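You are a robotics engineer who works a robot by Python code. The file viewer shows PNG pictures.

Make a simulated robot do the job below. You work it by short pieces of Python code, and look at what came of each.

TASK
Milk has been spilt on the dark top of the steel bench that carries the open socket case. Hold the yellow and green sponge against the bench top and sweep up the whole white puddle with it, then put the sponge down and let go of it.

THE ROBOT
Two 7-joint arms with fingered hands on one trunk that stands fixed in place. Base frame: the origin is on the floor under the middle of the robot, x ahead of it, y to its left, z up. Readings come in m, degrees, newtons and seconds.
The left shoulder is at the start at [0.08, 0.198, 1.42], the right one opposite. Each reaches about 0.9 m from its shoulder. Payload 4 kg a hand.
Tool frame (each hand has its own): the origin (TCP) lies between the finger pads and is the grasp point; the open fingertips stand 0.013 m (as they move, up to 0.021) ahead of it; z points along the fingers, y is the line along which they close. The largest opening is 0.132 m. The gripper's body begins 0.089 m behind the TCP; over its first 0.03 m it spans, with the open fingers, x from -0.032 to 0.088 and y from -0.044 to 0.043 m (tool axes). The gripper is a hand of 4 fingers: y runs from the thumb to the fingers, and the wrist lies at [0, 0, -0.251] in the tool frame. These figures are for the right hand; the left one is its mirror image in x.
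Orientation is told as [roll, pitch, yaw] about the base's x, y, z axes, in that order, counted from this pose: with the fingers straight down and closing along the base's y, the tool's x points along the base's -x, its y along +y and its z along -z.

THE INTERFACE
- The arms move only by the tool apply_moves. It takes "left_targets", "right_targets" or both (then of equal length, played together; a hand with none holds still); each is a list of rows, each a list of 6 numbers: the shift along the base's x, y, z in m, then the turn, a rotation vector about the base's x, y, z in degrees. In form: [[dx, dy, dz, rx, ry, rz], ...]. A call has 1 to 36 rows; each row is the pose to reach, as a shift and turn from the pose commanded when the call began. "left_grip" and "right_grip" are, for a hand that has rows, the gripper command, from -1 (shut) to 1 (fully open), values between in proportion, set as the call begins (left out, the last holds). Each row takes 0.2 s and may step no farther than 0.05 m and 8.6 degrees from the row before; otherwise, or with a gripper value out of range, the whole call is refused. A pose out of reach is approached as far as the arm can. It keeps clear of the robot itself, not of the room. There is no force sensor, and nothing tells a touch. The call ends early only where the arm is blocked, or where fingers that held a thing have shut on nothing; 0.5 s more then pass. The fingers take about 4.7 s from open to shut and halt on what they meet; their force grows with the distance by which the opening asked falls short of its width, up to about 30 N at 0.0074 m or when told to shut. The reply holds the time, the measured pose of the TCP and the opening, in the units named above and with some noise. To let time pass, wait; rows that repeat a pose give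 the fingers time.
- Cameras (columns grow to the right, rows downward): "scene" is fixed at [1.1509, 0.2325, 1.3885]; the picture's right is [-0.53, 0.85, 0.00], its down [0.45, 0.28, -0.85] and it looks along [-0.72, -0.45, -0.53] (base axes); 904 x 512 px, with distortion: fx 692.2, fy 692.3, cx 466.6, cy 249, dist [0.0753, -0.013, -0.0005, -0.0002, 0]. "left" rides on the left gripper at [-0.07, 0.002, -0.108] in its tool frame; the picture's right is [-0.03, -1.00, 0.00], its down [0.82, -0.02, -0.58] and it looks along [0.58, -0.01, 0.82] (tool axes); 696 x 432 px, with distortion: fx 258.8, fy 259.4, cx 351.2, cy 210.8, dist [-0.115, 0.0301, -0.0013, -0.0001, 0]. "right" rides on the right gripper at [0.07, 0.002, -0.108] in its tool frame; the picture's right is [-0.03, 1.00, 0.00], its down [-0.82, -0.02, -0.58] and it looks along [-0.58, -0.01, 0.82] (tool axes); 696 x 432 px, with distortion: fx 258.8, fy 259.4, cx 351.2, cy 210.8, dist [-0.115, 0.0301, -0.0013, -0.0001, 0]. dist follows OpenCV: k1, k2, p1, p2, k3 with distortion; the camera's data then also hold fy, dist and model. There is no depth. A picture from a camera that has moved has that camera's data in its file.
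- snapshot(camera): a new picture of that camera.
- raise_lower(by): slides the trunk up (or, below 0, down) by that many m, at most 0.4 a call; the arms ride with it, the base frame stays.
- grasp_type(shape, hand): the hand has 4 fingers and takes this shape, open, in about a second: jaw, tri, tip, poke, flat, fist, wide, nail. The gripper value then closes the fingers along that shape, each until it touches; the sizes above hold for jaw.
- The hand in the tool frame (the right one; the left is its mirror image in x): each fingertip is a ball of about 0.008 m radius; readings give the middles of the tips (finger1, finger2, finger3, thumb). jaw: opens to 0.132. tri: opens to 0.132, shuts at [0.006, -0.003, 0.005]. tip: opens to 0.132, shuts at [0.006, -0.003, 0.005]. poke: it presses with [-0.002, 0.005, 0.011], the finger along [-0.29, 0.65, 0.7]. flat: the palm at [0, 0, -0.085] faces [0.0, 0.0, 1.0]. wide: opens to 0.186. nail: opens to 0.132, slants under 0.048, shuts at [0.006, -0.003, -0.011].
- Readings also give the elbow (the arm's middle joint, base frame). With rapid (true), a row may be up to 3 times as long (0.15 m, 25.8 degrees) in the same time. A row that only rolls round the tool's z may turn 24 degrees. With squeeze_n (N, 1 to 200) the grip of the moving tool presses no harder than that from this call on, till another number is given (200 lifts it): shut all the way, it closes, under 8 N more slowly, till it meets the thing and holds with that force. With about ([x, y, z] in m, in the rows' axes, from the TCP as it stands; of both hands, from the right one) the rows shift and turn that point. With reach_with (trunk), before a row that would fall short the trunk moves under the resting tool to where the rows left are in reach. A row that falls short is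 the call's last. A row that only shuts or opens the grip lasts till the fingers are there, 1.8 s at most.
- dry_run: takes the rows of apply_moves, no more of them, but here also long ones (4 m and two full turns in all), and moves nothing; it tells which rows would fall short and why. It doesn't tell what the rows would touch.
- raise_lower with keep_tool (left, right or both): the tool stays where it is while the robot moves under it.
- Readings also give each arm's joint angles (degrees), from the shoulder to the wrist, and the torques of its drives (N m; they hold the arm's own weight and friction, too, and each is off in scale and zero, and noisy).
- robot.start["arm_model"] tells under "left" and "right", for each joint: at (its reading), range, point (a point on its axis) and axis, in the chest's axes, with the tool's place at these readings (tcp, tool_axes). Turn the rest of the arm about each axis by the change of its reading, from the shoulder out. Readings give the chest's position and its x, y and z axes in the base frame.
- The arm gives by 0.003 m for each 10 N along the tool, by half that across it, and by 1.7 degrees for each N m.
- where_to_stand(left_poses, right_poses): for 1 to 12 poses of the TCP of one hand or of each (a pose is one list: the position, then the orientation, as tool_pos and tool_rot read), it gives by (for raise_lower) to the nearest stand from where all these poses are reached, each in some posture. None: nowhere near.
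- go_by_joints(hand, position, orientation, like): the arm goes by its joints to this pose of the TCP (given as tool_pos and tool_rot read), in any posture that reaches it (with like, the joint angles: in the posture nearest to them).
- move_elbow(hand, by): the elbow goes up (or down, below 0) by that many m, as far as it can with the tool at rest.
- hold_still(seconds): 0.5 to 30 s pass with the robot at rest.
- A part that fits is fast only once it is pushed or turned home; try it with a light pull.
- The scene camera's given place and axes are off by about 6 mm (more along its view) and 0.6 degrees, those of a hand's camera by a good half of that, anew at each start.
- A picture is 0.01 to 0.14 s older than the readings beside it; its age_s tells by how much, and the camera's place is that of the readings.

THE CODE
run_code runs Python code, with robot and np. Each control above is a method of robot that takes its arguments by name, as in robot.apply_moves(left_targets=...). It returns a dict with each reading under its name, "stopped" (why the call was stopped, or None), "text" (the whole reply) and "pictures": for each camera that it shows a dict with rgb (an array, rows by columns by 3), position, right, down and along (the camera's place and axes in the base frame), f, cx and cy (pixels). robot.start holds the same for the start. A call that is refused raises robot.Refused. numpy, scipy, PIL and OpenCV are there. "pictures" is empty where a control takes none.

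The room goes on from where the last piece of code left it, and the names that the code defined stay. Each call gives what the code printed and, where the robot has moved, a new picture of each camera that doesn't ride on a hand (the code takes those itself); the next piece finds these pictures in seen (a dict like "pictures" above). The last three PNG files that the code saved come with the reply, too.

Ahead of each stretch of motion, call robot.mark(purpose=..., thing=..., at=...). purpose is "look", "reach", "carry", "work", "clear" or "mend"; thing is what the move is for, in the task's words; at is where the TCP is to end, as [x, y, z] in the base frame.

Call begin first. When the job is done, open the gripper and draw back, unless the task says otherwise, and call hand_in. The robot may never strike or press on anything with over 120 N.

Request:
begin()

```text
The code runs in /workdir/runs/start0.
clock: 0.0
left_tool_pos: [0.6226, 0.1276, 1.13]
left_tool_rot: [0.0, 0.1, 0.0]
left_finger_gap: 0.1319
left_shape: jaw
left_fingertips: [[-0.0181, 0.0745, 0.0052], [0.0184, 0.0739, 0.0054], [0.0181, -0.0738, 0.0047], [-0.017, -0.074, 0.0057]]
left_joint angles: [-7.3, 29.5, 50.6, 36.1, 112.2, 157.0, -150.6]
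left_joint torques: [1.1, 16.64, 14.13, 5.64, 0.1, -0.08, -0.02]
left_elbow: [0.3316, 0.1631, 1.2823]
right_tool_pos: [0.3675, -0.2739, 1.0144]
right_tool_rot: [-0.1, 0.0, 0.0]
right_finger_gap: 0.132
right_shape: jaw
right_fingertips: [[0.0177, 0.0739, 0.0053], [-0.0182, 0.0738, 0.0054], [-0.0184, -0.0735, 0.0044], [0.0186, -0.0737, 0.0056]]
right_joint angles: [15.1, -40.7, 70.7, 86.1, 112.5, 156.6, 7.4]
right_joint torques: [-0.19, 4.85, 10.5, 7.07, 0.2, -0.23, 0.17]
right_elbow: [0.084, -0.2003, 1.1659]
trunk travel left (down, up): [-0.83, 0.01]
chest position: [0.004, -0.0006, 1.4214]
chest axes: [[1.0, 0.0, -0.0022], [0.0, 1.0, 0.0003], [0.0022, -0.0003, 1.0]]
at 0 s; pictures: scene
```

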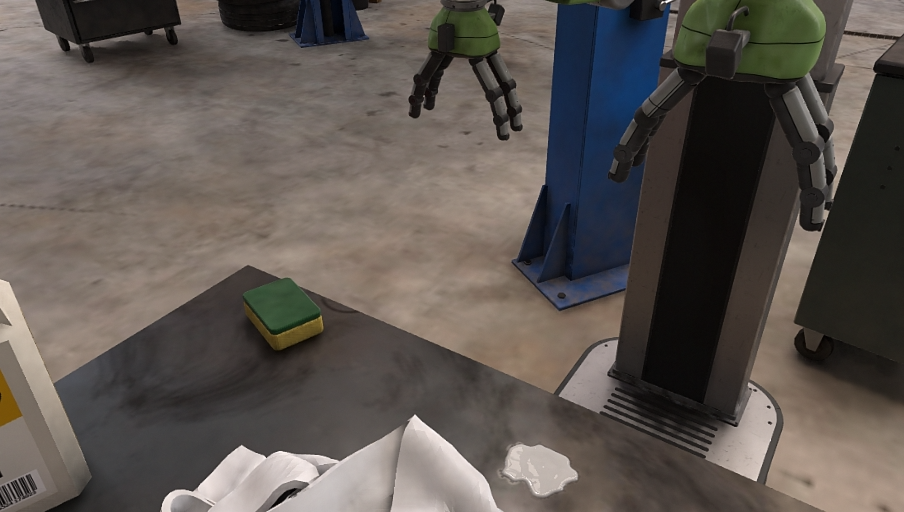

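```python
from PIL import Image
import cv2
print(robot.start.keys())
P0={}
for c in ['scene','left','right']:
    r=robot.snapshot(camera=c)
    p=r['pictures'][c]; P0[c]=p
    print(c,{k:v for k,v in p.items() if k!='rgb'})
    im=Image.fromarray(p['rgb']); im=im.resize((im.width*2,im.height*2),Image.LANCZOS); im.save(f'{c}0.png')
print(robot.start['arm_model'])
```

```text
dict_keys(['stopped', 'text', 'clock', 'left_tool_pos', 'left_tool_rot', 'left_finger_gap', 'left_shape', 'left_fingertips', 'left_joint angles', 'left_joint torques', 'left_elbow', 'right_tool_pos', 'right_tool_rot', 'right_finger_gap', 'right_shape', 'right_fingertips', 'right_joint angles', 'right_joint torques', 'right_elbow', 'trunk travel left (down, up)', 'chest position', 'chest axes', 'pictures', 'arm_model'])
scene {'position': array([1.1509, 0.2325, 1.3885]), 'right': array([-0.5328,  0.8463,  0.    ]), 'down': array([ 0.4513,  0.2841, -0.846 ]), 'along': array([-0.7159, -0.4507, -0.5333]), 'f': 692.2, 'cx': 466.6, 'cy': 249.0, 'fy': 692.3, 'dist': array([ 0.0753, -0.013 , -0.0005, -0.0002,  0.    ]), 'model': 'radial', 'age_s': 0.057}
left {'position': array([0.6927, 0.1292, 1.2395]), 'right': array([ 0.025 , -0.9997, -0.0017]), 'down': array([-0.8152, -0.0214,  0.5787]), 'along': array([-0.5786, -0.0132, -0.8156]), 'f': 258.8, 'cx': 351.2, 'cy': 210.8, 'fy': 259.4, 'dist': array([-1.15e-01,  3.01e-02, -1.30e-03, -1.00e-04,  0.00e+00]), 'model': 'radial', 'age_s': 0.019}
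right {'position': array([ 0.2984, -0.2721,  1.1234]), 'right': array([0.0249, 0.9997, 0.0024]), 'down': array([ 0.8168, -0.0218,  0.5765]), 'along': array([ 0.5764, -0.0124, -0.8171]), 'f': 258.8, 'cx': 351.2, 'cy': 210.8, 'fy': 259.4, 'dist': array([-1.15e-01,  3.01e-02, -1.30e-03, -1.00e-04,  0.00e+00]), 'model': 'radial', 'age_s': 0.022}
{'left': {'at': [-7.26, 29.5, 50.57, 36.12, 112.16, 156.98, -150.56], 'range': [[-107.0, 107.0], [-66.0, 124.0], [-26.0, 95.0], [2.0, 147.0], [-164.0, 164.0], [-164.0, 164.0], [-172.0, 172.0]], 'point': [[0.0766, 0.1981, 0.1003], [0.0768, 0.198, 0.0002], [0.1592, 0.1875, -0.1457], [0.3294, 0.1658, -0.1388], [0.4321, 0.1527, -0.1278], [0.6166, 0.1292, -0.0358], [0.6168, 0.1292, -0.1058]], 'axis': [[-0.0022, 0.0003, 1.0], [-0.1264, -0.992, 0.0001], [-0.1264, -0.992, 0.0001], [-0.1264, -0.992, 0.0001], [-0.8891, 0.1133, -0.4435], [-0.7562, 0.4257, 0.497], [-0.0039, 0.0007, 1.0]], 'slides': [False, False, False, False, False, False, False], 'tcp': [0.6176, 0.1291, -0.2871], 'tool_axes': [[-1.0, -0.0003, -0.0039], [-0.0003, 1.0, -0.0007], [0.0039, -0.0007, -1.0]]}, 'right': {'at': [15.07, -40.7, 70.67, 86.1, 112.52, 156.61, 7.44], 'range': [[-107.0, 107.0], [-66.0, 124.0], [-26.0, 95.0], [2.0, 147.0], [-164.0, 164.0], [-164.0, 164.0], [-172.0, 172.0]], 'point': [[0.0766, -0.197, 0.1004], [0.0768, -0.197, 0.0004], [-0.0286, -0.1686, -0.1272], [0.0828, -0.1986, -0.2544], [0.1828, -0.2255, -0.2436], [0.3625, -0.2739, -0.1521], [0.3628, -0.2739, -0.2221]], 'axis': [[0.0022, -0.0003, -1.0], [-0.26, -0.9656, -0.0002], [-0.26, -0.9656, -0.0002], [-0.26, -0.9656, -0.0002], [0.8664, -0.2334, 0.4414], [0.8606, 0.1119, -0.4969], [0.0039, -0.0002, -1.0]], 'slides': [False, False, False, False, False, False, False], 'tcp': [0.3635, -0.274, -0.4034], 'tool_axes':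 [[-1.0, 0.0001, -0.0039], [0.0001, 1.0, -0.0002], [0.0039, -0.0002, -1.0]]}}
at 0 s; pictures: scene0.png, left0.png, right0.png
```

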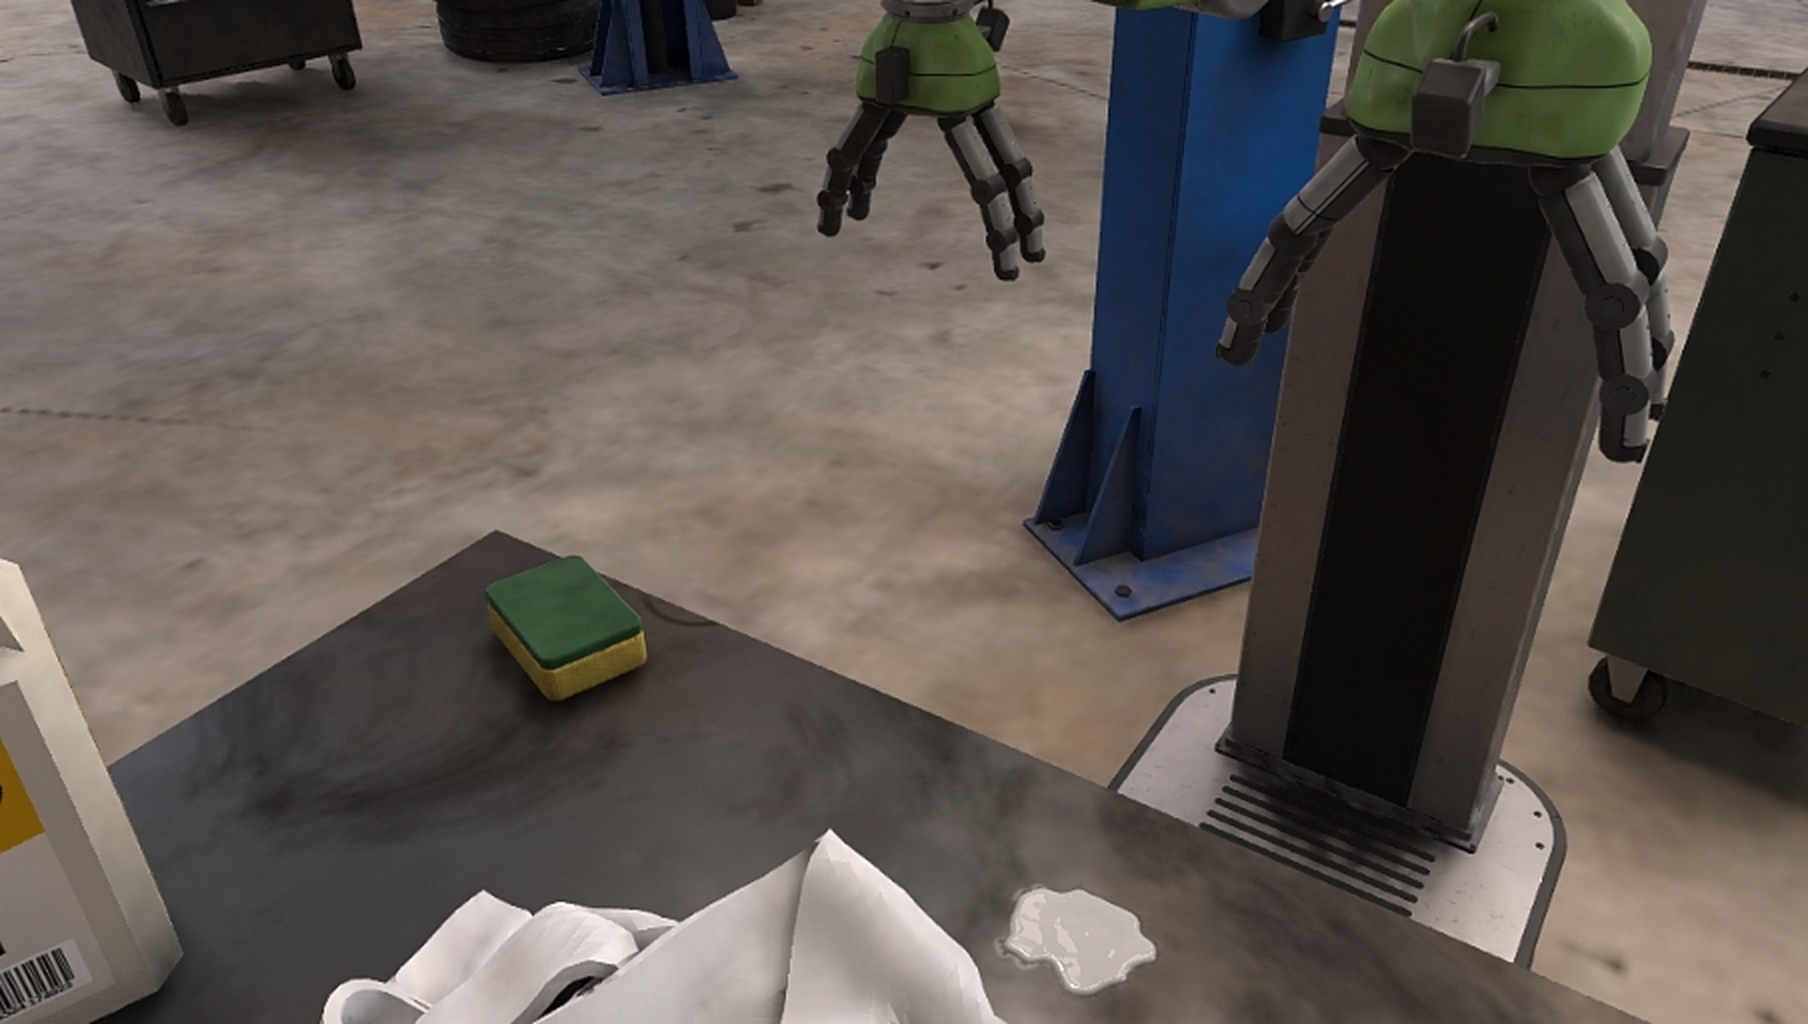

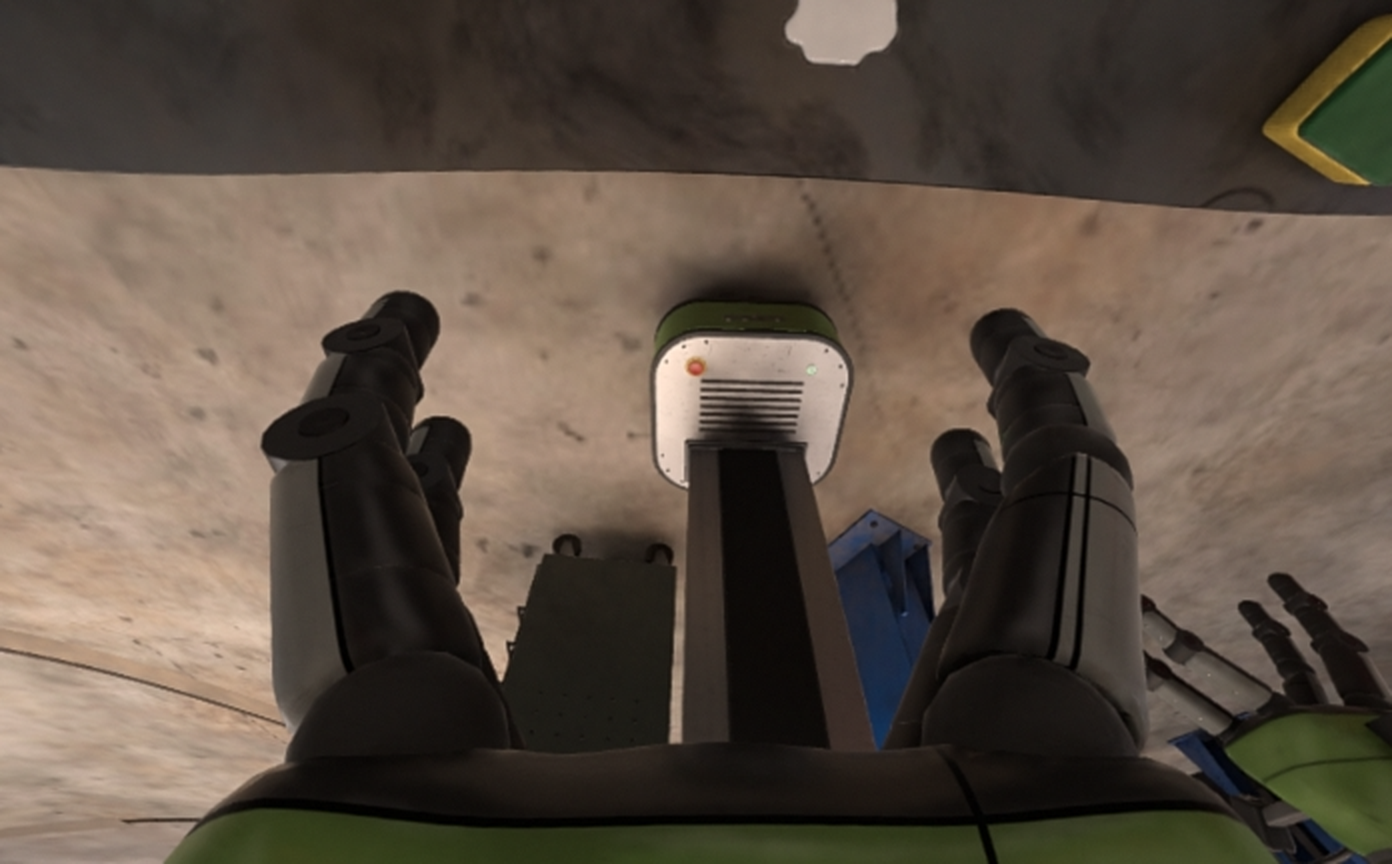

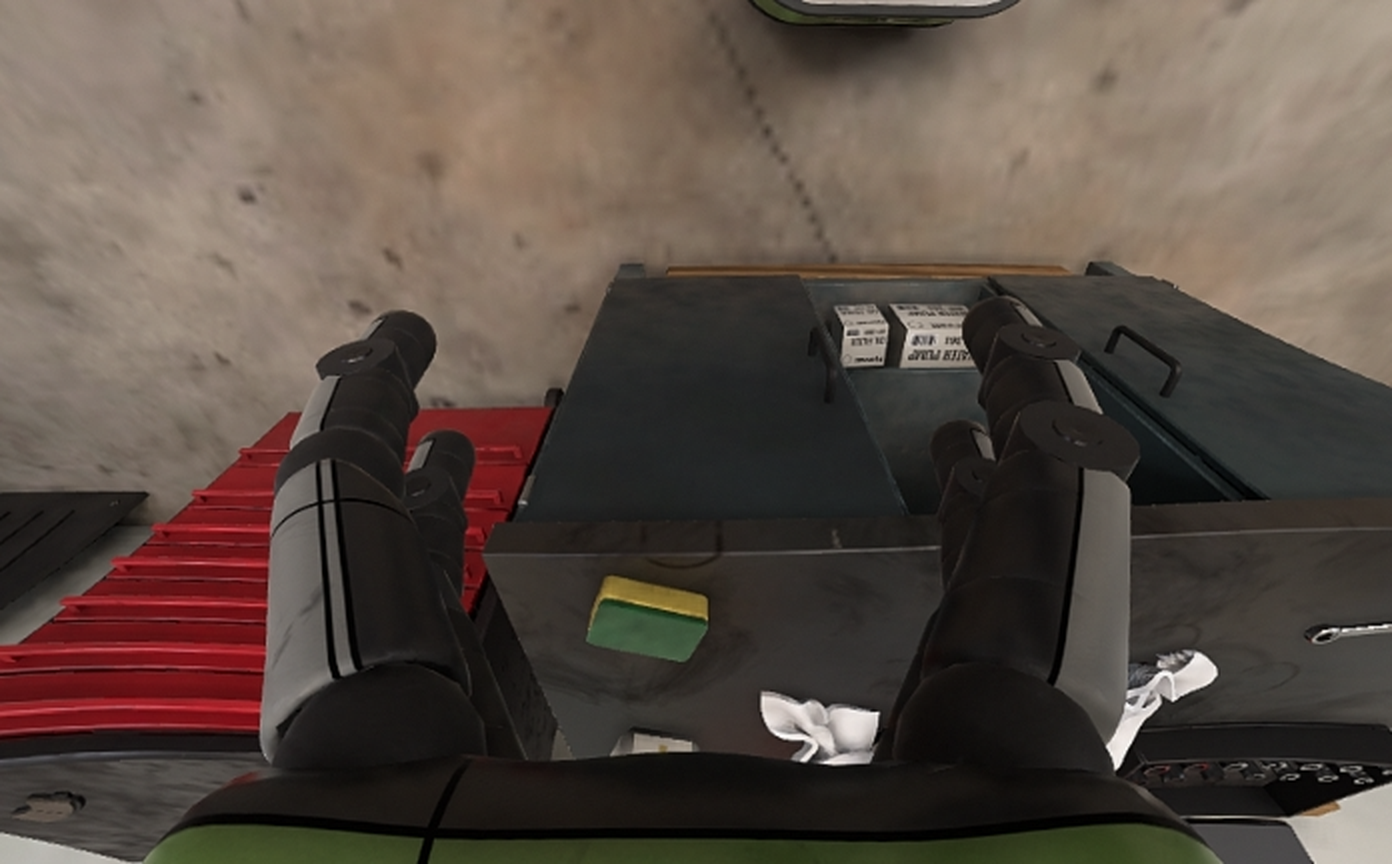

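```python
def crop(p,box,s,name,gain=1.0):
    im=Image.fromarray(np.clip(p['rgb'].astype(float)*gain,0,255).astype(np.uint8)).crop(box)
    im=im.resize((im.width*s,im.height*s),Image.BICUBIC); im.save(name)
def K(p): return np.array([[p['f'],0,p['cx']],[0,p['fy'],p['cy']],[0,0,1]])
def Rm(p): return np.array([p['right'],p['down'],p['along']])
def ray(p,uv):
    u=cv2.undistortPointsIter(np.array([[uv]],float),K(p),np.array(p['dist']),None,None,(cv2.TERM_CRITERIA_COUNT|cv2.TERM_CRITERIA_EPS,100,1e-9))[0,0]
    d=Rm(p).T@np.array([u[0],u[1],1]); return np.array(p['position']),d/np.linalg.norm(d)
def onz(p,uv,z):
    o,d=ray(p,uv); return o+d*(z-o[2])/d[2]
def tri(*obs):
    A=np.zeros((3,3));b=np.zeros(3);rs=[ray(p,uv) for p,uv in obs]
    for o,d in rs:
        M=np.eye(3)-np.outer(d,d);A+=M;b+=M@o
    X=np.linalg.solve(A,b)
    return X,[round(float(np.linalg.norm(np.cross(X-o,d))),4) for o,d in rs]
def proj(p,X):
    X=np.atleast_2d(X).astype(float); c=(X-p['position'])@Rm(p).T
    return cv2.projectPoints(c,np.zeros(3),np.zeros(3),K(p),np.array(p['dist']))[0][:,0]
crop(P0['scene'],(220,250,380,370),8,'a.png',1.3)
crop(P0['right'],(230,250,390,370),8,'b.png',1.3)
crop(P0['left'],(576,0,696,120),8,'c.png',1.3)
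```

```text
at 0 s; pictures: a.png, b.png, c.png
```

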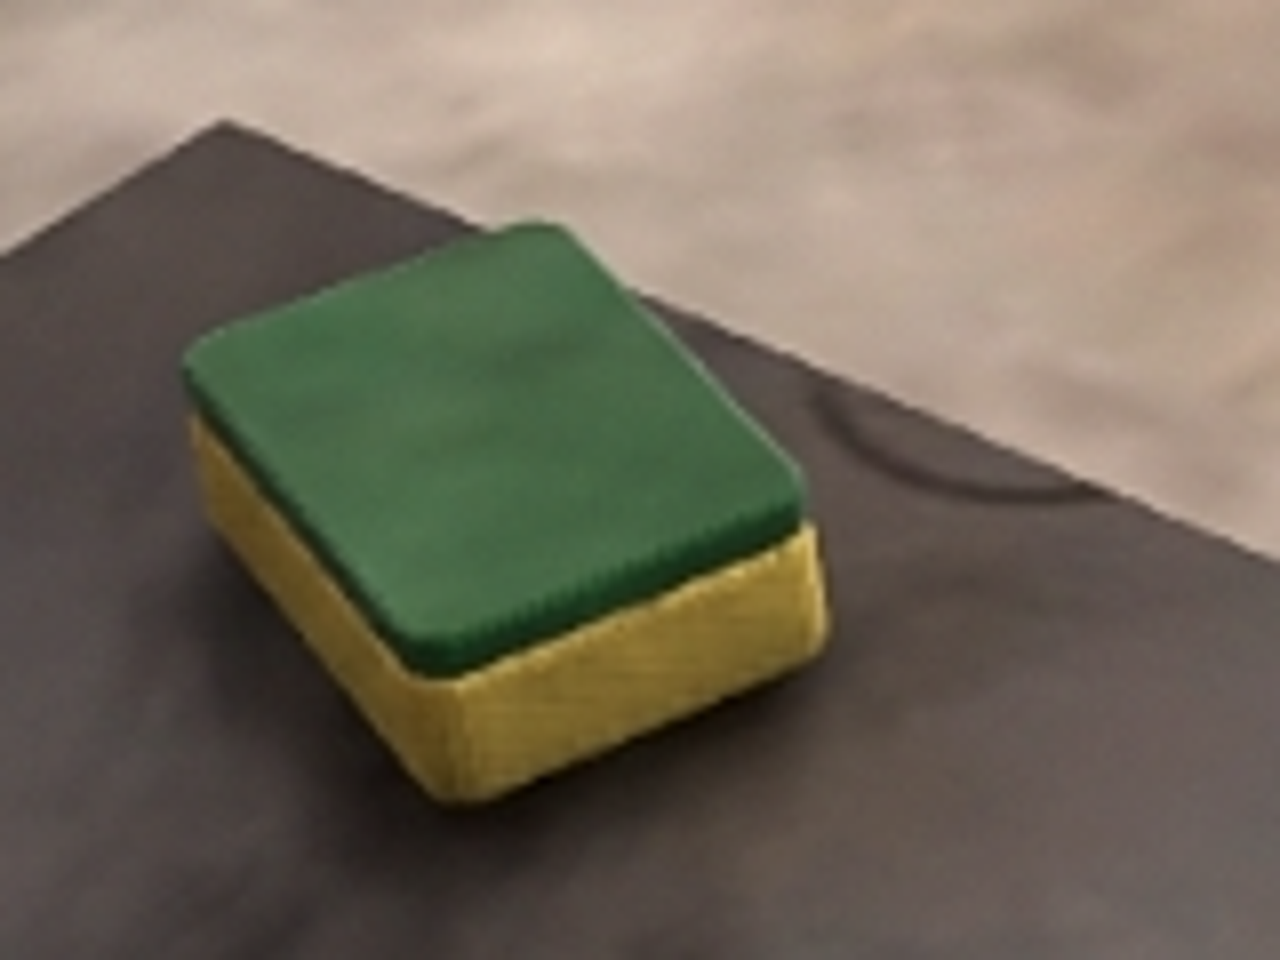

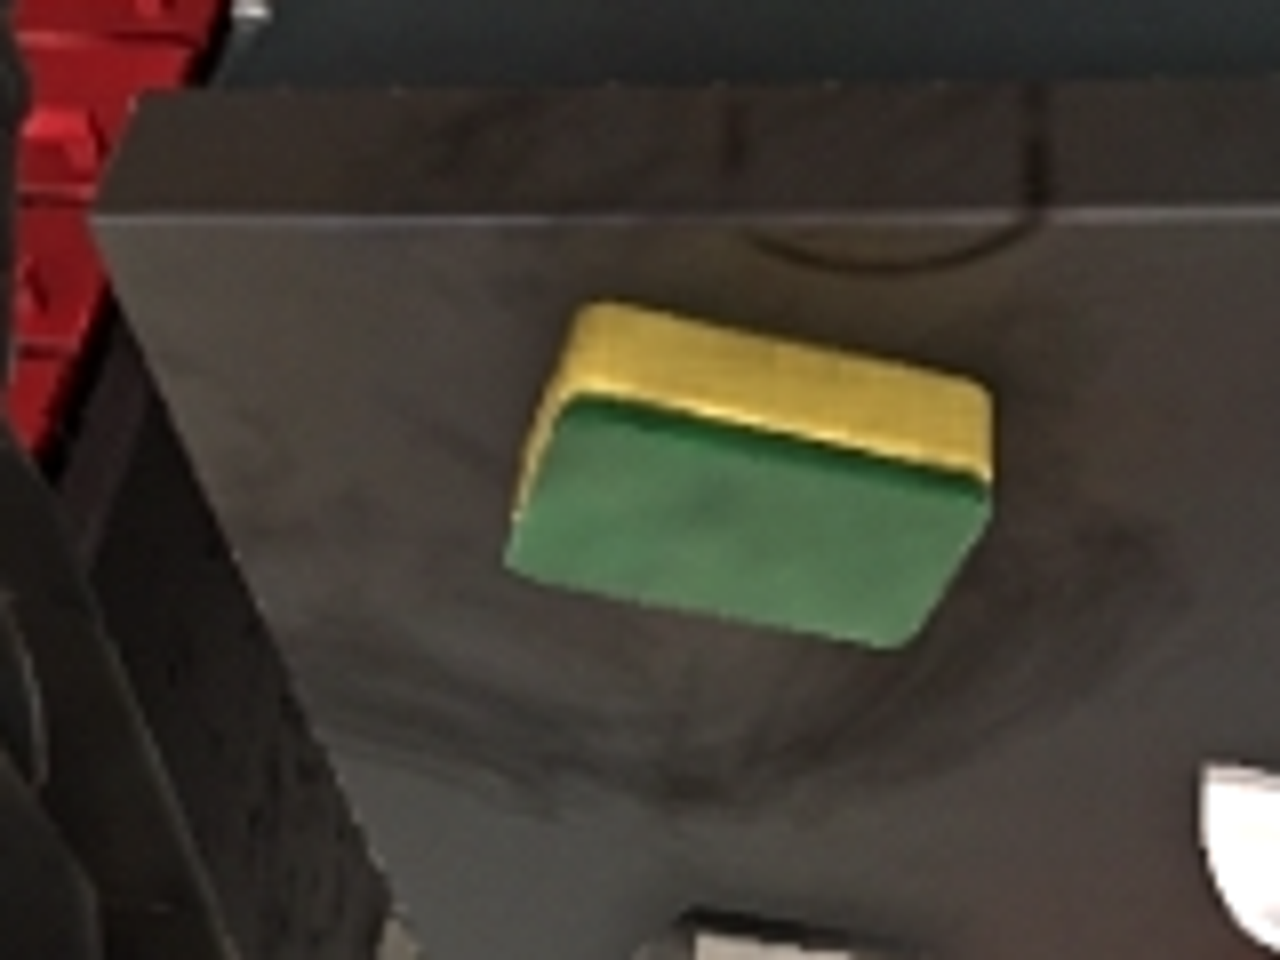

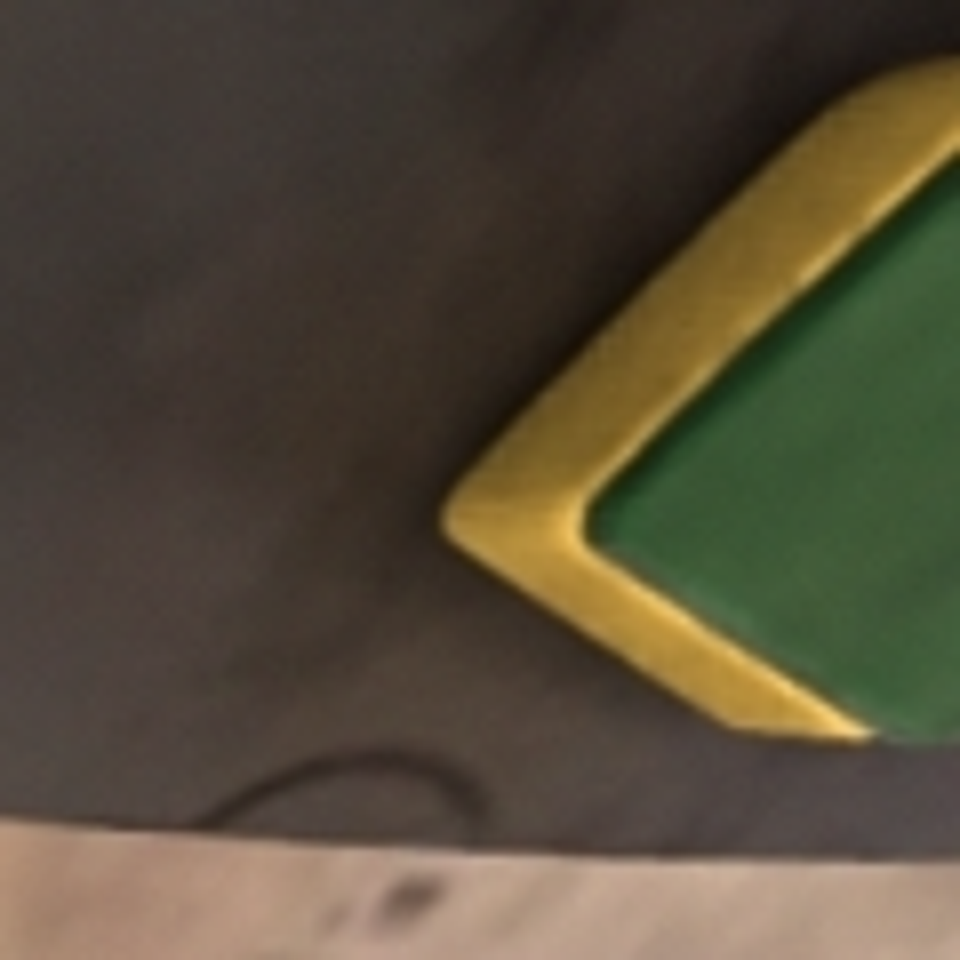

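```python
S,L,R=P0['scene'],P0['left'],P0['right']
s=lambda x,y:(S,(220+x/8-.5,250+y/8-.5))
r_=lambda x,y:(R,(230+x/8-.5,250+y/8-.5))
l=lambda x,y:(L,(576+x/8-.5,y/8-.5))
np.set_printoptions(precision=4,suppress=True)
print('corner',tri(s(225,118),r_(88,218)))
print('ring',tri(s(1110,492),r_(1038,215),l(200,828)),tri(s(1110,492),r_(1038,215)),tri(r_(1038,215),l(200,828)))
print('ring2',tri(s(825,378),r_(730,217),l(478,843)))
print('top near -y',tri(s(550,213),r_(565,412)))
print('top near +y',tri(s(812,485),r_(995,503),l(615,535)))
print('top far +y',tri(s(425,655),r_(905,655)))
print('top far -y',tri(s(172,355),r_(497,572)))
print('bot near +y',tri(s(835,640),r_(992,385),l(432,520)))
crop(S,(480,420,600,512),8,'a.png',1.3)
crop(L,(370,0,470,60),8,'b.png',1.3)
```

```text
corner (array([ 0.6225, -0.4632,  0.8468]), [0.0009, 0.0009])
ring (array([ 0.6255, -0.2647,  0.8445]), [0.0029, 0.0018, 0.003]) (array([ 0.6229, -0.2657,  0.8458]), [0.0011, 0.0011]) (array([ 0.6279, -0.266 ,  0.8415]), [0.0008, 0.0008])
ring2 (array([ 0.6251, -0.3266,  0.8432]), [0.0031, 0.0027, 0.0034])
top near -y (array([ 0.6437, -0.3606,  0.8773]), [0.0003, 0.0003])
top near +y (array([ 0.6783, -0.275 ,  0.8765]), [0.0024, 0.0016, 0.0025])
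top far +y (array([ 0.7353, -0.2966,  0.8771]), [0.0015, 0.0015])
top far -y (array([ 0.7022, -0.384 ,  0.8764]), [0.001, 0.001])
bot near +y (array([ 0.6787, -0.2747,  0.8465]), [0.0029, 0.0022, 0.0032])
at 0 s; pictures: a.png, b.png
```

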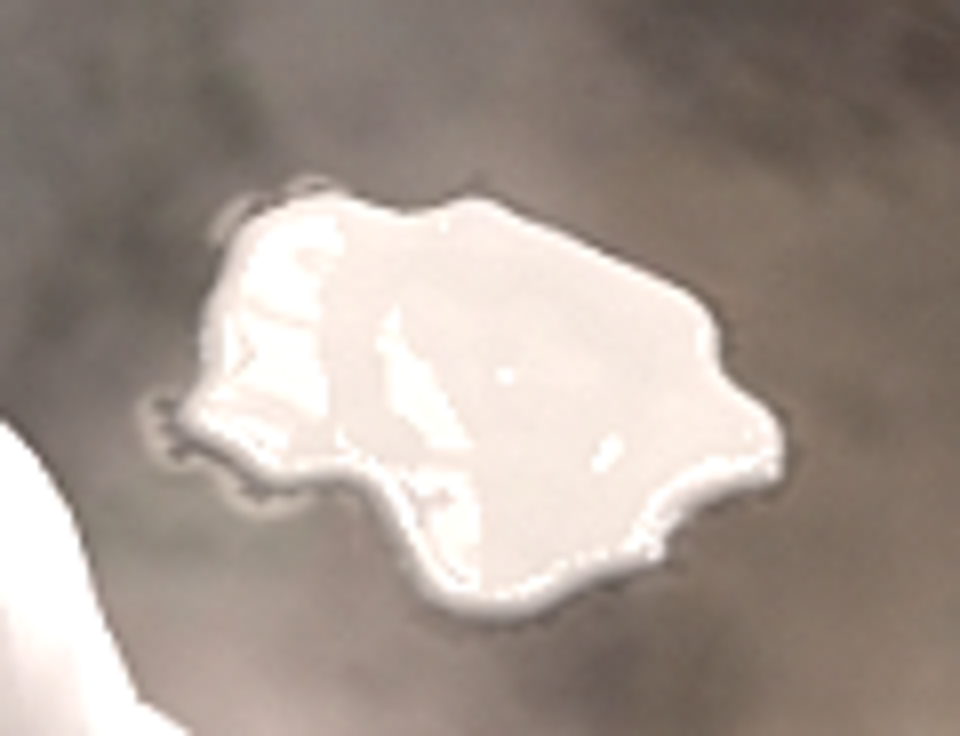

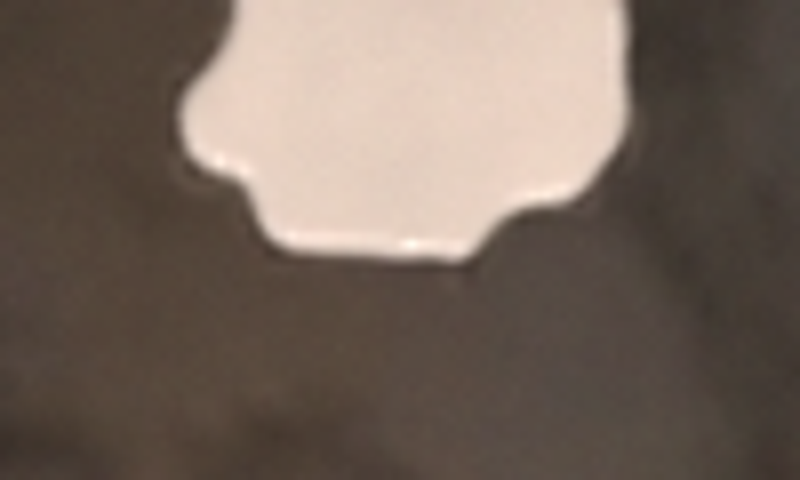

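```python
ZT=0.845
def ortho(p,z,x0,x1,y0,y1,res,name=None,gain=1.3,grid=0.05):
    xs=np.arange(x1,x0,-res);ys=np.arange(y1,y0,-res)
    X,Y=np.meshgrid(xs,ys,indexing='ij')
    pts=np.stack([X,Y,np.full_like(X,z)],-1).reshape(-1,3)
    c=(pts-p['position'])@Rm(p).T
    x=c[:,0]/c[:,2];y=c[:,1]/c[:,2];r2=x*x+y*y;k1,k2,p1,p2,k3=p['dist']
    f=1+k1*r2+k2*r2*r2
    u=(x*f+2*p1*x*y+p2*(r2+2*x*x))*p['f']+p['cx'];v=(y*f+p1*(r2+2*y*y)+2*p2*x*y)*p['fy']+p['cy']
    bad=(c[:,2]<=0)|(r2>4);u[bad]=-10
    im=cv2.remap(p['rgb'],u.reshape(X.shape).astype(np.float32),v.reshape(X.shape).astype(np.float32),cv2.INTER_CUBIC)
    im=np.clip(im*gain,0,255).astype(np.uint8)
    if grid:
        for gx in np.arange(np.ceil(x0/grid)*grid,x1,grid):
            i=int(round((x1-gx)/res));im[i:i+1,::4]=(0,255,255);cv2.putText(im,f'{gx:.2f}',(2,i-2),0,0.45,(255,255,0),1)
        for gy in np.arange(np.ceil(y0/grid)*grid,y1,grid):
            j=int(round((y1-gy)/res));im[::4,j:j+1]=(0,255,255);cv2.putText(im,f'{gy:.2f}',(j+2,12),0,0.45,(255,255,0),1)
    if name: Image.fromarray(im).save(name)
    return im
ortho(S,ZT,0.58,1.0,-0.5,0.4,0.0007,'a.png');ortho(L,ZT,0.58,1.0,-0.5,0.4,0.0007,'b.png');ortho(R,ZT,0.58,1.3,-0.5,0.8,0.001,'c.png');
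s2=lambda x,y:(S,(480+x/8-.5,420+y/8-.5)); l2=lambda x,y:(L,(370+x/8-.5,y/8-.5))
print(tri(s2(475,197),l2(462,265)),tri(s2(705,300),l2(278,250)),tri(s2(785,450),l2(180,125)))
```

```text
(array([0.6998, 0.033 , 0.8497]), [0.0013, 0.0013]) (array([0.7002, 0.0639, 0.8508]), [0.0019, 0.0019]) (array([0.7166, 0.0816, 0.8519]), [0.0021, 0.0021])
at 0 s; pictures: a.png, b.png, c.png
```

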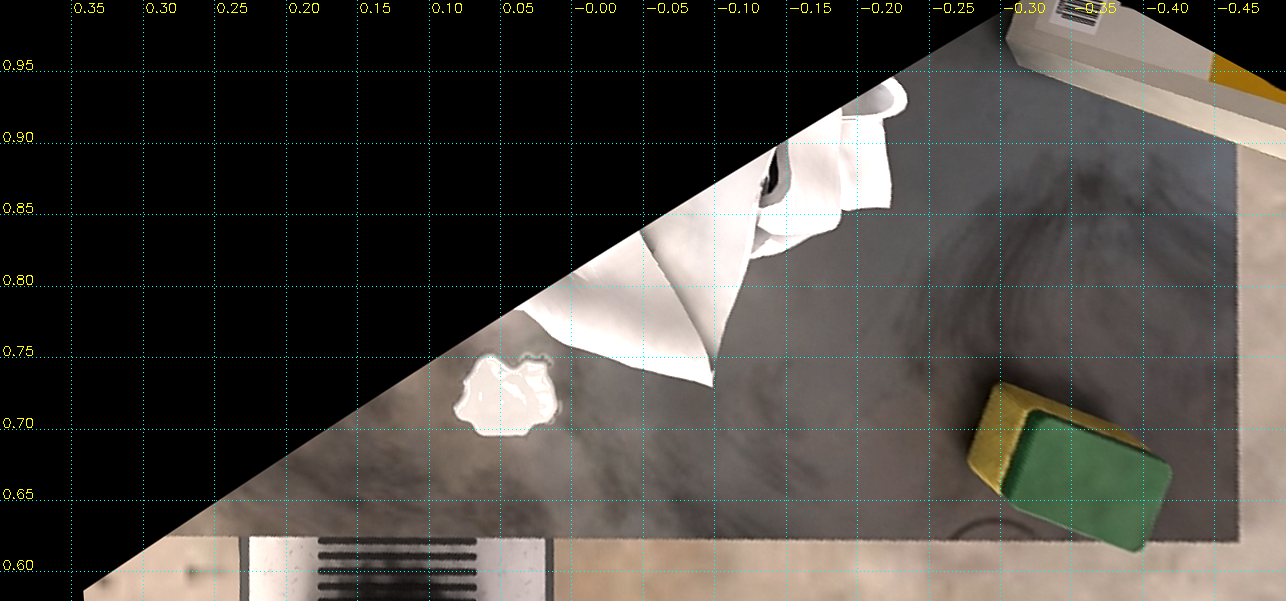

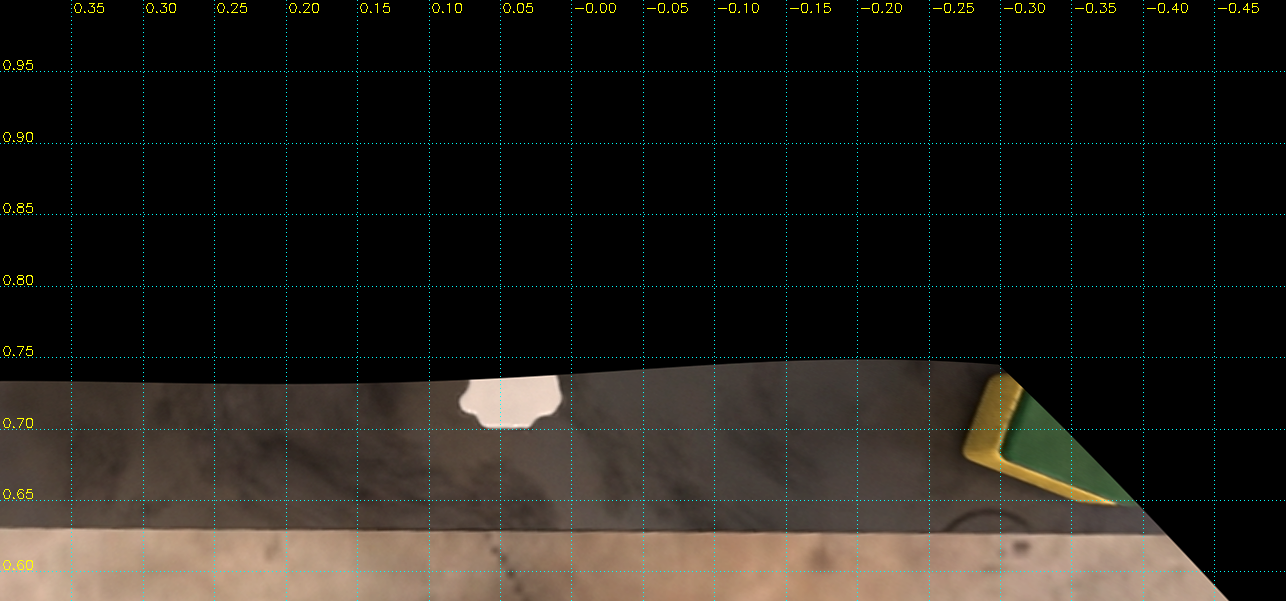

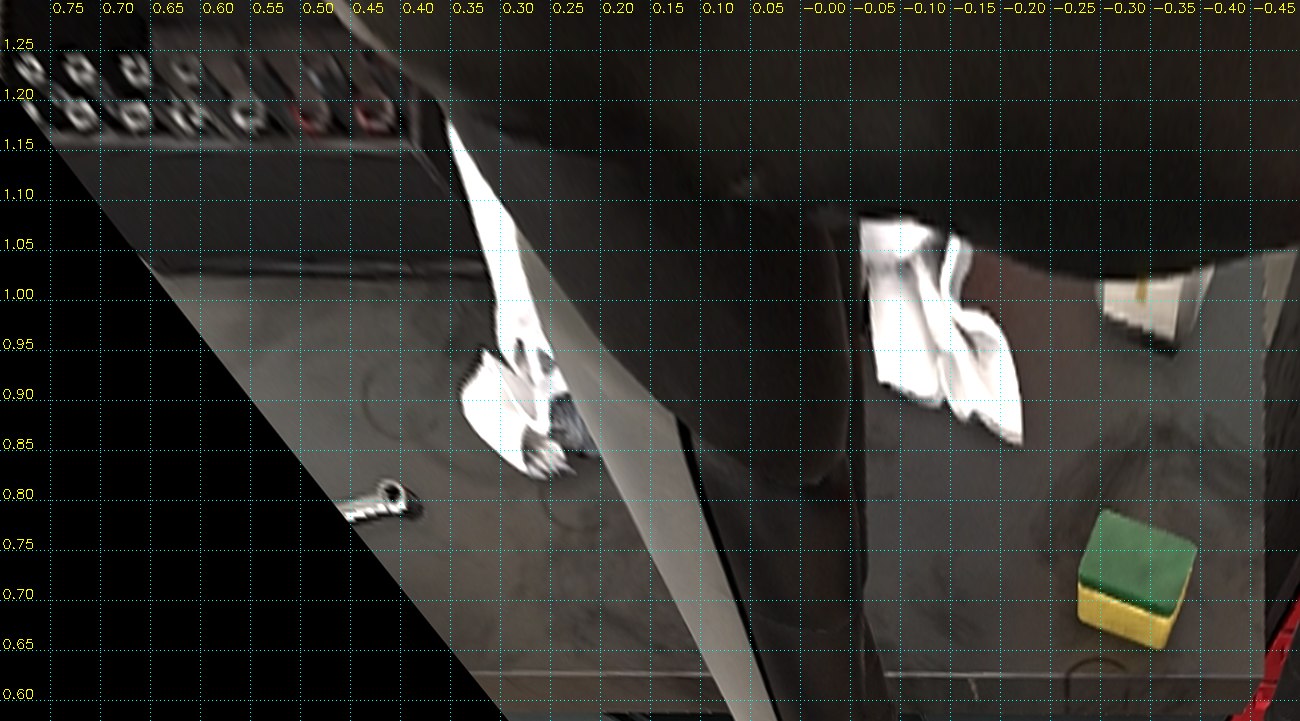

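```python
from scipy.spatial.transform import Rotation as Ro, Slerp
R0=np.diag([-1.,1,-1])
def rpy(Rr): return Rr.as_euler('xyz',degrees=True)
def rot(e): return Ro.from_euler('xyz',e,degrees=True)
for t in [0,10,15,20,25]:
    g=[0.69,-0.329,0.868,0,-t,68.6]
    ws=[[0.755,-0.035,0.865,0,-t,20],[0.725,0.045,0.865,0,-t,20],[0.70,0.12,0.865,0,-t,20]]
    for nm,ps in [('grasp',[g]),('wipe',ws),('all',[g]+ws+[[0.69,-0.329,0.96,0,-t,68.6]])]:
        try:
            r=robot.where_to_stand(right_poses=ps); print(t,nm,r['text'])
        except Exception as e: print(t,nm,e)
```

```text
0 grasp by: None
0 wipe by: None
0 all by: None
10 grasp by: None
10 wipe by: None
10 all by: None
15 grasp by: None
15 wipe by: None
15 all by: None
20 grasp by: None
20 wipe by: None
20 all by: None
25 grasp by: None
25 wipe by: None
25 all by: None
at 0 s; pictures: scene
```

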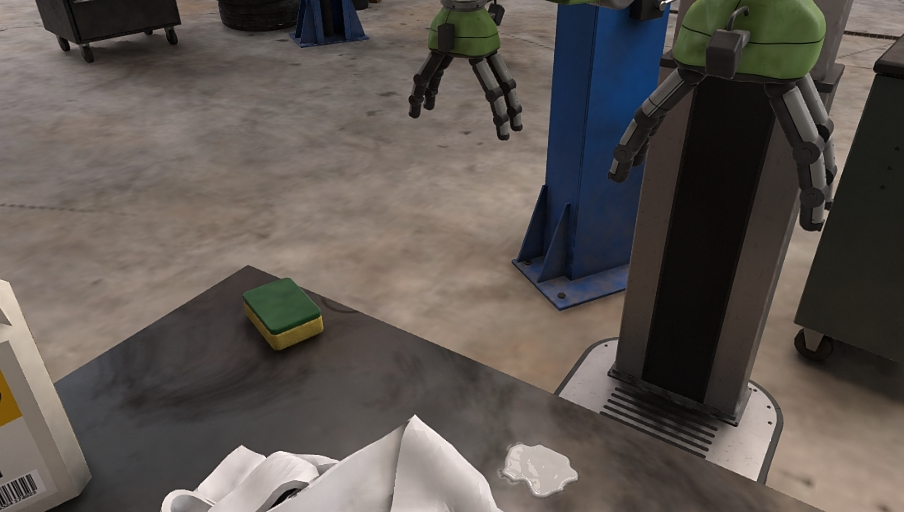

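```python
from scipy.optimize import least_squares
AM=robot.start['arm_model']
def fk(hand,q,chz=1.4214,full=False):
    m=AM[hand];Rr=np.eye(3);t=np.zeros(3);pts=[]
    for i in range(7):
        p=np.array(m['point'][i]);a=np.array(m['axis'][i]);a=a/np.linalg.norm(a)
        pts.append(Rr@p+t)
        Ri=Ro.from_rotvec(a*np.radians(q[i]-m['at'][i])).as_matrix()
        t=t+Rr@(p-Ri@p);Rr=Rr@Ri
    c=np.array([0.004,-0.0006,chz])
    P=Rr@np.array(m['tcp'])+t+c;T=Rr@np.array(m['tool_axes']).T
    if full: return P,T,np.array(pts)+c
    return P,T
def ik(hand,pos,e,chz,q0=None):
    m=AM[hand];lo,hi=np.array(m['range']).T
    q0=np.array(m['at'] if q0 is None else q0);Td=rot(e).as_matrix()@R0
    def f(q):
        P,T=fk(hand,q,chz)
        return np.r_[(P-pos)*100,Ro.from_matrix(T@Td.T).as_rotvec()*30,(q-q0)*1e-4]
    r=least_squares(f,np.clip(q0,lo+1,hi-1),bounds=(lo,hi))
    return r.x,np.linalg.norm(r.fun[:3])/100,np.degrees(np.linalg.norm(r.fun[3:6])/30)
print(fk('right',AM['right']['at'],full=True))
pp=np.array(AM['right']['point']);print(np.linalg.norm(np.diff(pp,axis=0),axis=1),np.linalg.norm(pp[5]-pp[3]))
for chz in [1.42,1.32,1.22,1.12]:
    for pos,e in [([0.69,-0.329,0.868],[0,0,68.6]),([0.69,-0.329,0.868],[0,-15,68.6]),([0.69,-0.329,0.868],[0,-15,-21.4]),([0.725,0.045,0.865],[0,-15,20]),([0.725,0.045,0.865],[0,-25,20])]:
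        q,a,b=ik('right',np.array(pos),e,chz);print(chz,pos,e,q.round(0),round(a,4),round(b,1))
for ps in ([[0.5,-0.27,1.0,0,0,0]],[[0.6,-0.27,0.9,0,0,0]],[[0.65,-0.2,0.9,0,0,0]],[[0.68,-0.2,0.9,0,0,0]],[[0.70,-0.2,0.9,0,0,0]],[[0.69,-0.329,0.868,0,-15,-21.4]],[[0.725,0.045,0.865,0,-25,20]],[[0.725,0.045,0.865,0,-35,20]]):
    print(ps,robot.where_to_stand(right_poses=ps)['text'])
```

```text
(array([ 0.3675, -0.2746,  1.018 ]), array([[-1.    ,  0.0001,  0.0039],
       [ 0.0001,  1.    , -0.0002],
       [-0.0039, -0.0002, -1.    ]]), array([[ 0.0806, -0.1976,  1.5218],
       [ 0.0808, -0.1976,  1.4218],
       [-0.0246, -0.1692,  1.2942],
       [ 0.0868, -0.1992,  1.167 ],
       [ 0.1868, -0.2261,  1.1778],
       [ 0.3665, -0.2745,  1.2693],
       [ 0.3668, -0.2745,  1.1993]]))
[0.1    0.1679 0.1717 0.1041 0.2074 0.07  ] 0.3071928872874501
1.42 [0.69, -0.329, 0.868] [0, 0, 68.6] [ 12.  63. -12.  19. 158.  78. -13.] 0.0295 4.1
1.42 [0.69, -0.329, 0.868] [0, -15, 68.6] [ 16.  55. -12.  36. 164.  90. -24.] 0.0381 5.3
1.42 [0.69, -0.329, 0.868] [0, -15, -21.4] [ 11.  47.   1.  27. 157.  72.  82.] 0.0 0.0
1.42 [0.725, 0.045, 0.865] [0, -15, 20] [-21.  62. -12.  19. 164.  59.  75.] 0.0377 4.1
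1.42 [0.725, 0.045, 0.865] [0, -25, 20] [-22.  58. -12.  23. 164.  50.  81.] 0.0184 1.9
1.32 [0.69, -0.329, 0.868] [0, 0, 68.6] [ 12.  72. -12.  19. 152.  93. -19.] 0.0049 0.7
1.32 [0.69, -0.329, 0.868] [0, -15, 68.6] [ 18.  66. -12.  31. 164. 100. -29.] 0.005 0.7
1.32 [0.69, -0.329, 0.868] [0, -15, -21.4] [ 11.  34.  20.  42. 147.  98.  71.] 0.0 0.0
1.32 [0.725, 0.045, 0.865] [0, -15, 20] [-21.  71. -12.  19. 160.  73.  71.] 0.008 1.0
1.32 [0.725, 0.045, 0.865] [0, -25, 20] [-21.  45.  10.  33. 159.  75.  70.] 0.0 0.0
1.22 [0.69, -0.329, 0.868] [0, 0, 68.6] [ 12.  60.  11.  27. 139. 120. -32.] 0.0 0.0
1.22 [0.69, -0.329, 0.868] [0, -15, 68.6] [ 18.  56.  13.  29. 154. 120. -36.] 0.0 0.0
1.22 [0.69, -0.329, 0.868] [0, -15, -21.4] [ 11.  34.  29.  47. 138. 118.  60.] 0.0 0.0
1.22 [0.725, 0.045, 0.865] [0, -15, 20] [-21.  61.   6.  29. 150.  98.  61.] 0.0 0.0
1.22 [0.725, 0.045, 0.865] [0, -25, 20] [-21.  42.  21.  41. 151.  95.  62.] 0.0 0.0
1.12 [0.69, -0.329, 0.868] [0, 0, 68.6] [ 12.  64.  19.  26. 127. 138. -43.] 0.0 0.0
1.12 [0.69, -0.329, 0.868] [0, -15, 68.6] [ 18.  59.  21.  29. 143. 138. -44.] 0.0 0.0
1.12 [0.69, -0.329, 0.868] [0, -15, -21.4] [ 11.  41.  33.  48. 126. 136.  48.] 0.0 0.0
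1.12 [0.725, 0.045, 0.865] [0, -15, 20] [-21.  64.  13.  32. 142. 115.  53.] 0.0 0.0
1.12 [0.725, 0.045, 0.865] [0, -25, 20] [-21.  46.  26.  43. 143. 111.  54.] 0.0 0.0
[[0.5, -0.27, 1.0, 0, 0, 0]] by: 0.0
[[0.6, -0.27, 0.9, 0, 0, 0]] by: -0.2
[[0.65, -0.2, 0.9, 0, 0, 0]] by: -0.2
[[0.68, -0.2, 0.9, 0, 0, 0]] by: -0.2
[[0.7, -0.2, 0.9, 0, 0, 0]] by: None
[[0.69, -0.329, 0.868, 0, -15, -21.4]] by: -0.3
[[0.725, 0.045, 0.865, 0, -25, 20]] by: -0.3
[[0.725, 0.045, 0.865, 0, -35, 20]] by: -0.3
at 0 s; pictures: scene
```

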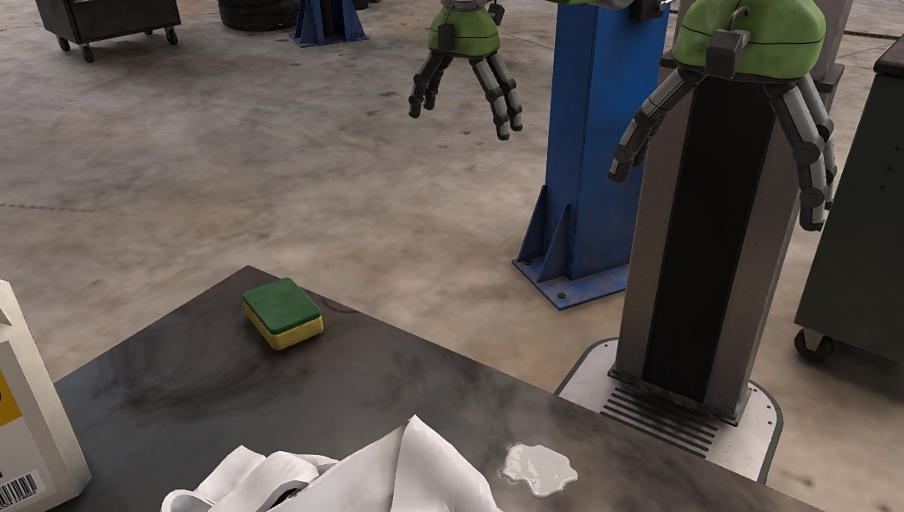

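```python
cur=np.array(robot.start['right_tool_pos'])
def dr(poses,dz):
    rows=[list(np.array(p[:3])+[0,0,dz]-cur)+list(rot(p[3:]).as_rotvec(degrees=True)) for p in poses]
    lrows=[[-0.22,0.2,0,0,0,0]]*len(rows)
    return robot.dry_run(right_targets=[[float(v) for v in r] for r in rows],left_targets=lrows)['text']
for t in [10,15,20,25]:
    print(t,dr([[0.6,-0.3,0.9,0,-t,-21.4],[0.69,-0.329,0.868,0,-t,-21.4],[0.68,-0.3,0.91,0,-t,-21.4],[0.65,0.02,0.90,0,-t,20],[0.65,0.02,0.865,0,-t,20],[0.725,0.045,0.865,0,-t,20],[0.745,0.052,0.865,0,-t,20],[0.765,0.06,0.865,0,-t,20],[0.80,0.072,0.865,0,-t,20]],0.28))
```

```text
10 left hand would fall short: row 1, 2, 3, 4, 5, 6, 7, 8, 9 (row 1: joint 3, 6, 7 at its end (1 is at the shoulder); short by 0.13 m and 0.0 degrees; no clear posture reaches the last pose from here; it does with the tool turned by [30.0, 0.0, 0.0] degrees about the base axes; with reach_with the robot looks for a place from which the rows are in reach)
right hand would fall short: row 7, 8, 9 (row 7: the arm is stretched; short by 0.019 m and 0.0 degrees; no clear posture reaches the last pose from here; with reach_with the robot looks for a place from which the rows are in reach)
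left fingertips at the last pose, as now bent (base frame): [[0.419, 0.403, 1.126], [0.383, 0.403, 1.126], [0.383, 0.255, 1.126], [0.419, 0.255, 1.126]]
right fingertips at the last pose, as now bent (base frame): [[0.758, 0.135, 1.138], [0.792, 0.147, 1.144], [0.842, 0.008, 1.144], [0.809, -0.004, 1.138]]
15 left hand would fall short: row 1, 2, 3, 4, 5, 6, 7, 8, 9 (row 1: joint 3, 6, 7 at its end (1 is at the shoulder); short by 0.13 m and 0.0 degrees; no clear posture reaches the last pose from here; it does with the tool turned by [30.0, 0.0, 0.0] degrees about the base axes; with reach_with the robot looks for a place from which the rows are in reach)
right hand would fall short: row 8, 9 (row 8: the arm is stretched; short by 0.02 m and 0.0 degrees; no clear posture reaches the last pose from here; it does with the tool turned by [10.0, -28.0, 0.0] degrees about the base axes; with reach_with the robot looks for a place from which the rows are in reach)
left fingertips at the last pose, as now bent (base frame): [[0.419, 0.403, 1.126], [0.383, 0.403, 1.126], [0.383, 0.255, 1.126], [0.419, 0.255, 1.126]]
right fingertips at the last pose, as now bent (base frame): [[0.759, 0.136, 1.136], [0.792, 0.147, 1.146], [0.842, 0.008, 1.146], [0.81, -0.003, 1.136]]
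20 left hand would fall short: row 1, 2, 3, 4, 5, 6, 7, 8, 9 (row 1: joint 3, 6, 7 at its end (1 is at the shoulder); short by 0.13 m and 0.0 degrees; no clear posture reaches the last pose from here; it does with the tool turned by [30.0, 0.0, 0.0] degrees about the base axes; with reach_with the robot looks for a place from which the rows are in reach)
right hand would fall short: row 9 (row 9: the arm is stretched; short by 0.036 m and 0.0 degrees; no clear posture reaches the last pose from here; it does with the tool turned by [10.0, -28.0, 0.0] degrees about the base axes; with reach_with the robot looks for a place from which the rows are in reach)
left fingertips at the last pose, as now bent (base frame): [[0.419, 0.403, 1.126], [0.383, 0.403, 1.126], [0.383, 0.255, 1.126], [0.419, 0.255, 1.126]]
right fingertips at the last pose, as now bent (base frame): [[0.76, 0.136, 1.135], [0.792, 0.147, 1.147], [0.842, 0.008, 1.147], [0.81, -0.003, 1.135]]
25 left hand would fall short: row 1, 2, 3, 4, 5, 6, 7, 8, 9 (row 1: joint 3, 6, 7 at its end (1 is at the shoulder); short by 0.13 m and 0.0 degrees; no clear posture reaches the last pose from here; it does with the tool turned by [30.0, 0.0, 0.0] degrees about the base axes; with reach_with the robot looks for a place from which the rows are in reach)
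right hand would fall short: row 9 (row 9: the arm is stretched; short by 0.017 m and 0.0 degrees; no clear posture reaches the last pose from here; it does with the tool turned by [10.0, -28.0, 0.0] degrees about the base axes; with reach_with the robot looks for a place from which the rows are in reach)
left fingertips at the last pose, as now bent (base frame): [[0.419, 0.403, 1.126], [0.383, 0.403, 1.126], [0.383, 0.255, 1.126], [0.419, 0.255, 1.126]]
right fingertips at the last pose, as now bent (base frame): [[0.761, 0.136, 1.134], [0.791, 0.147, 1.149], [0.842, 0.008, 1.149], [0.811, -0.003, 1.134]]
at 0 s; pictures: scene
```

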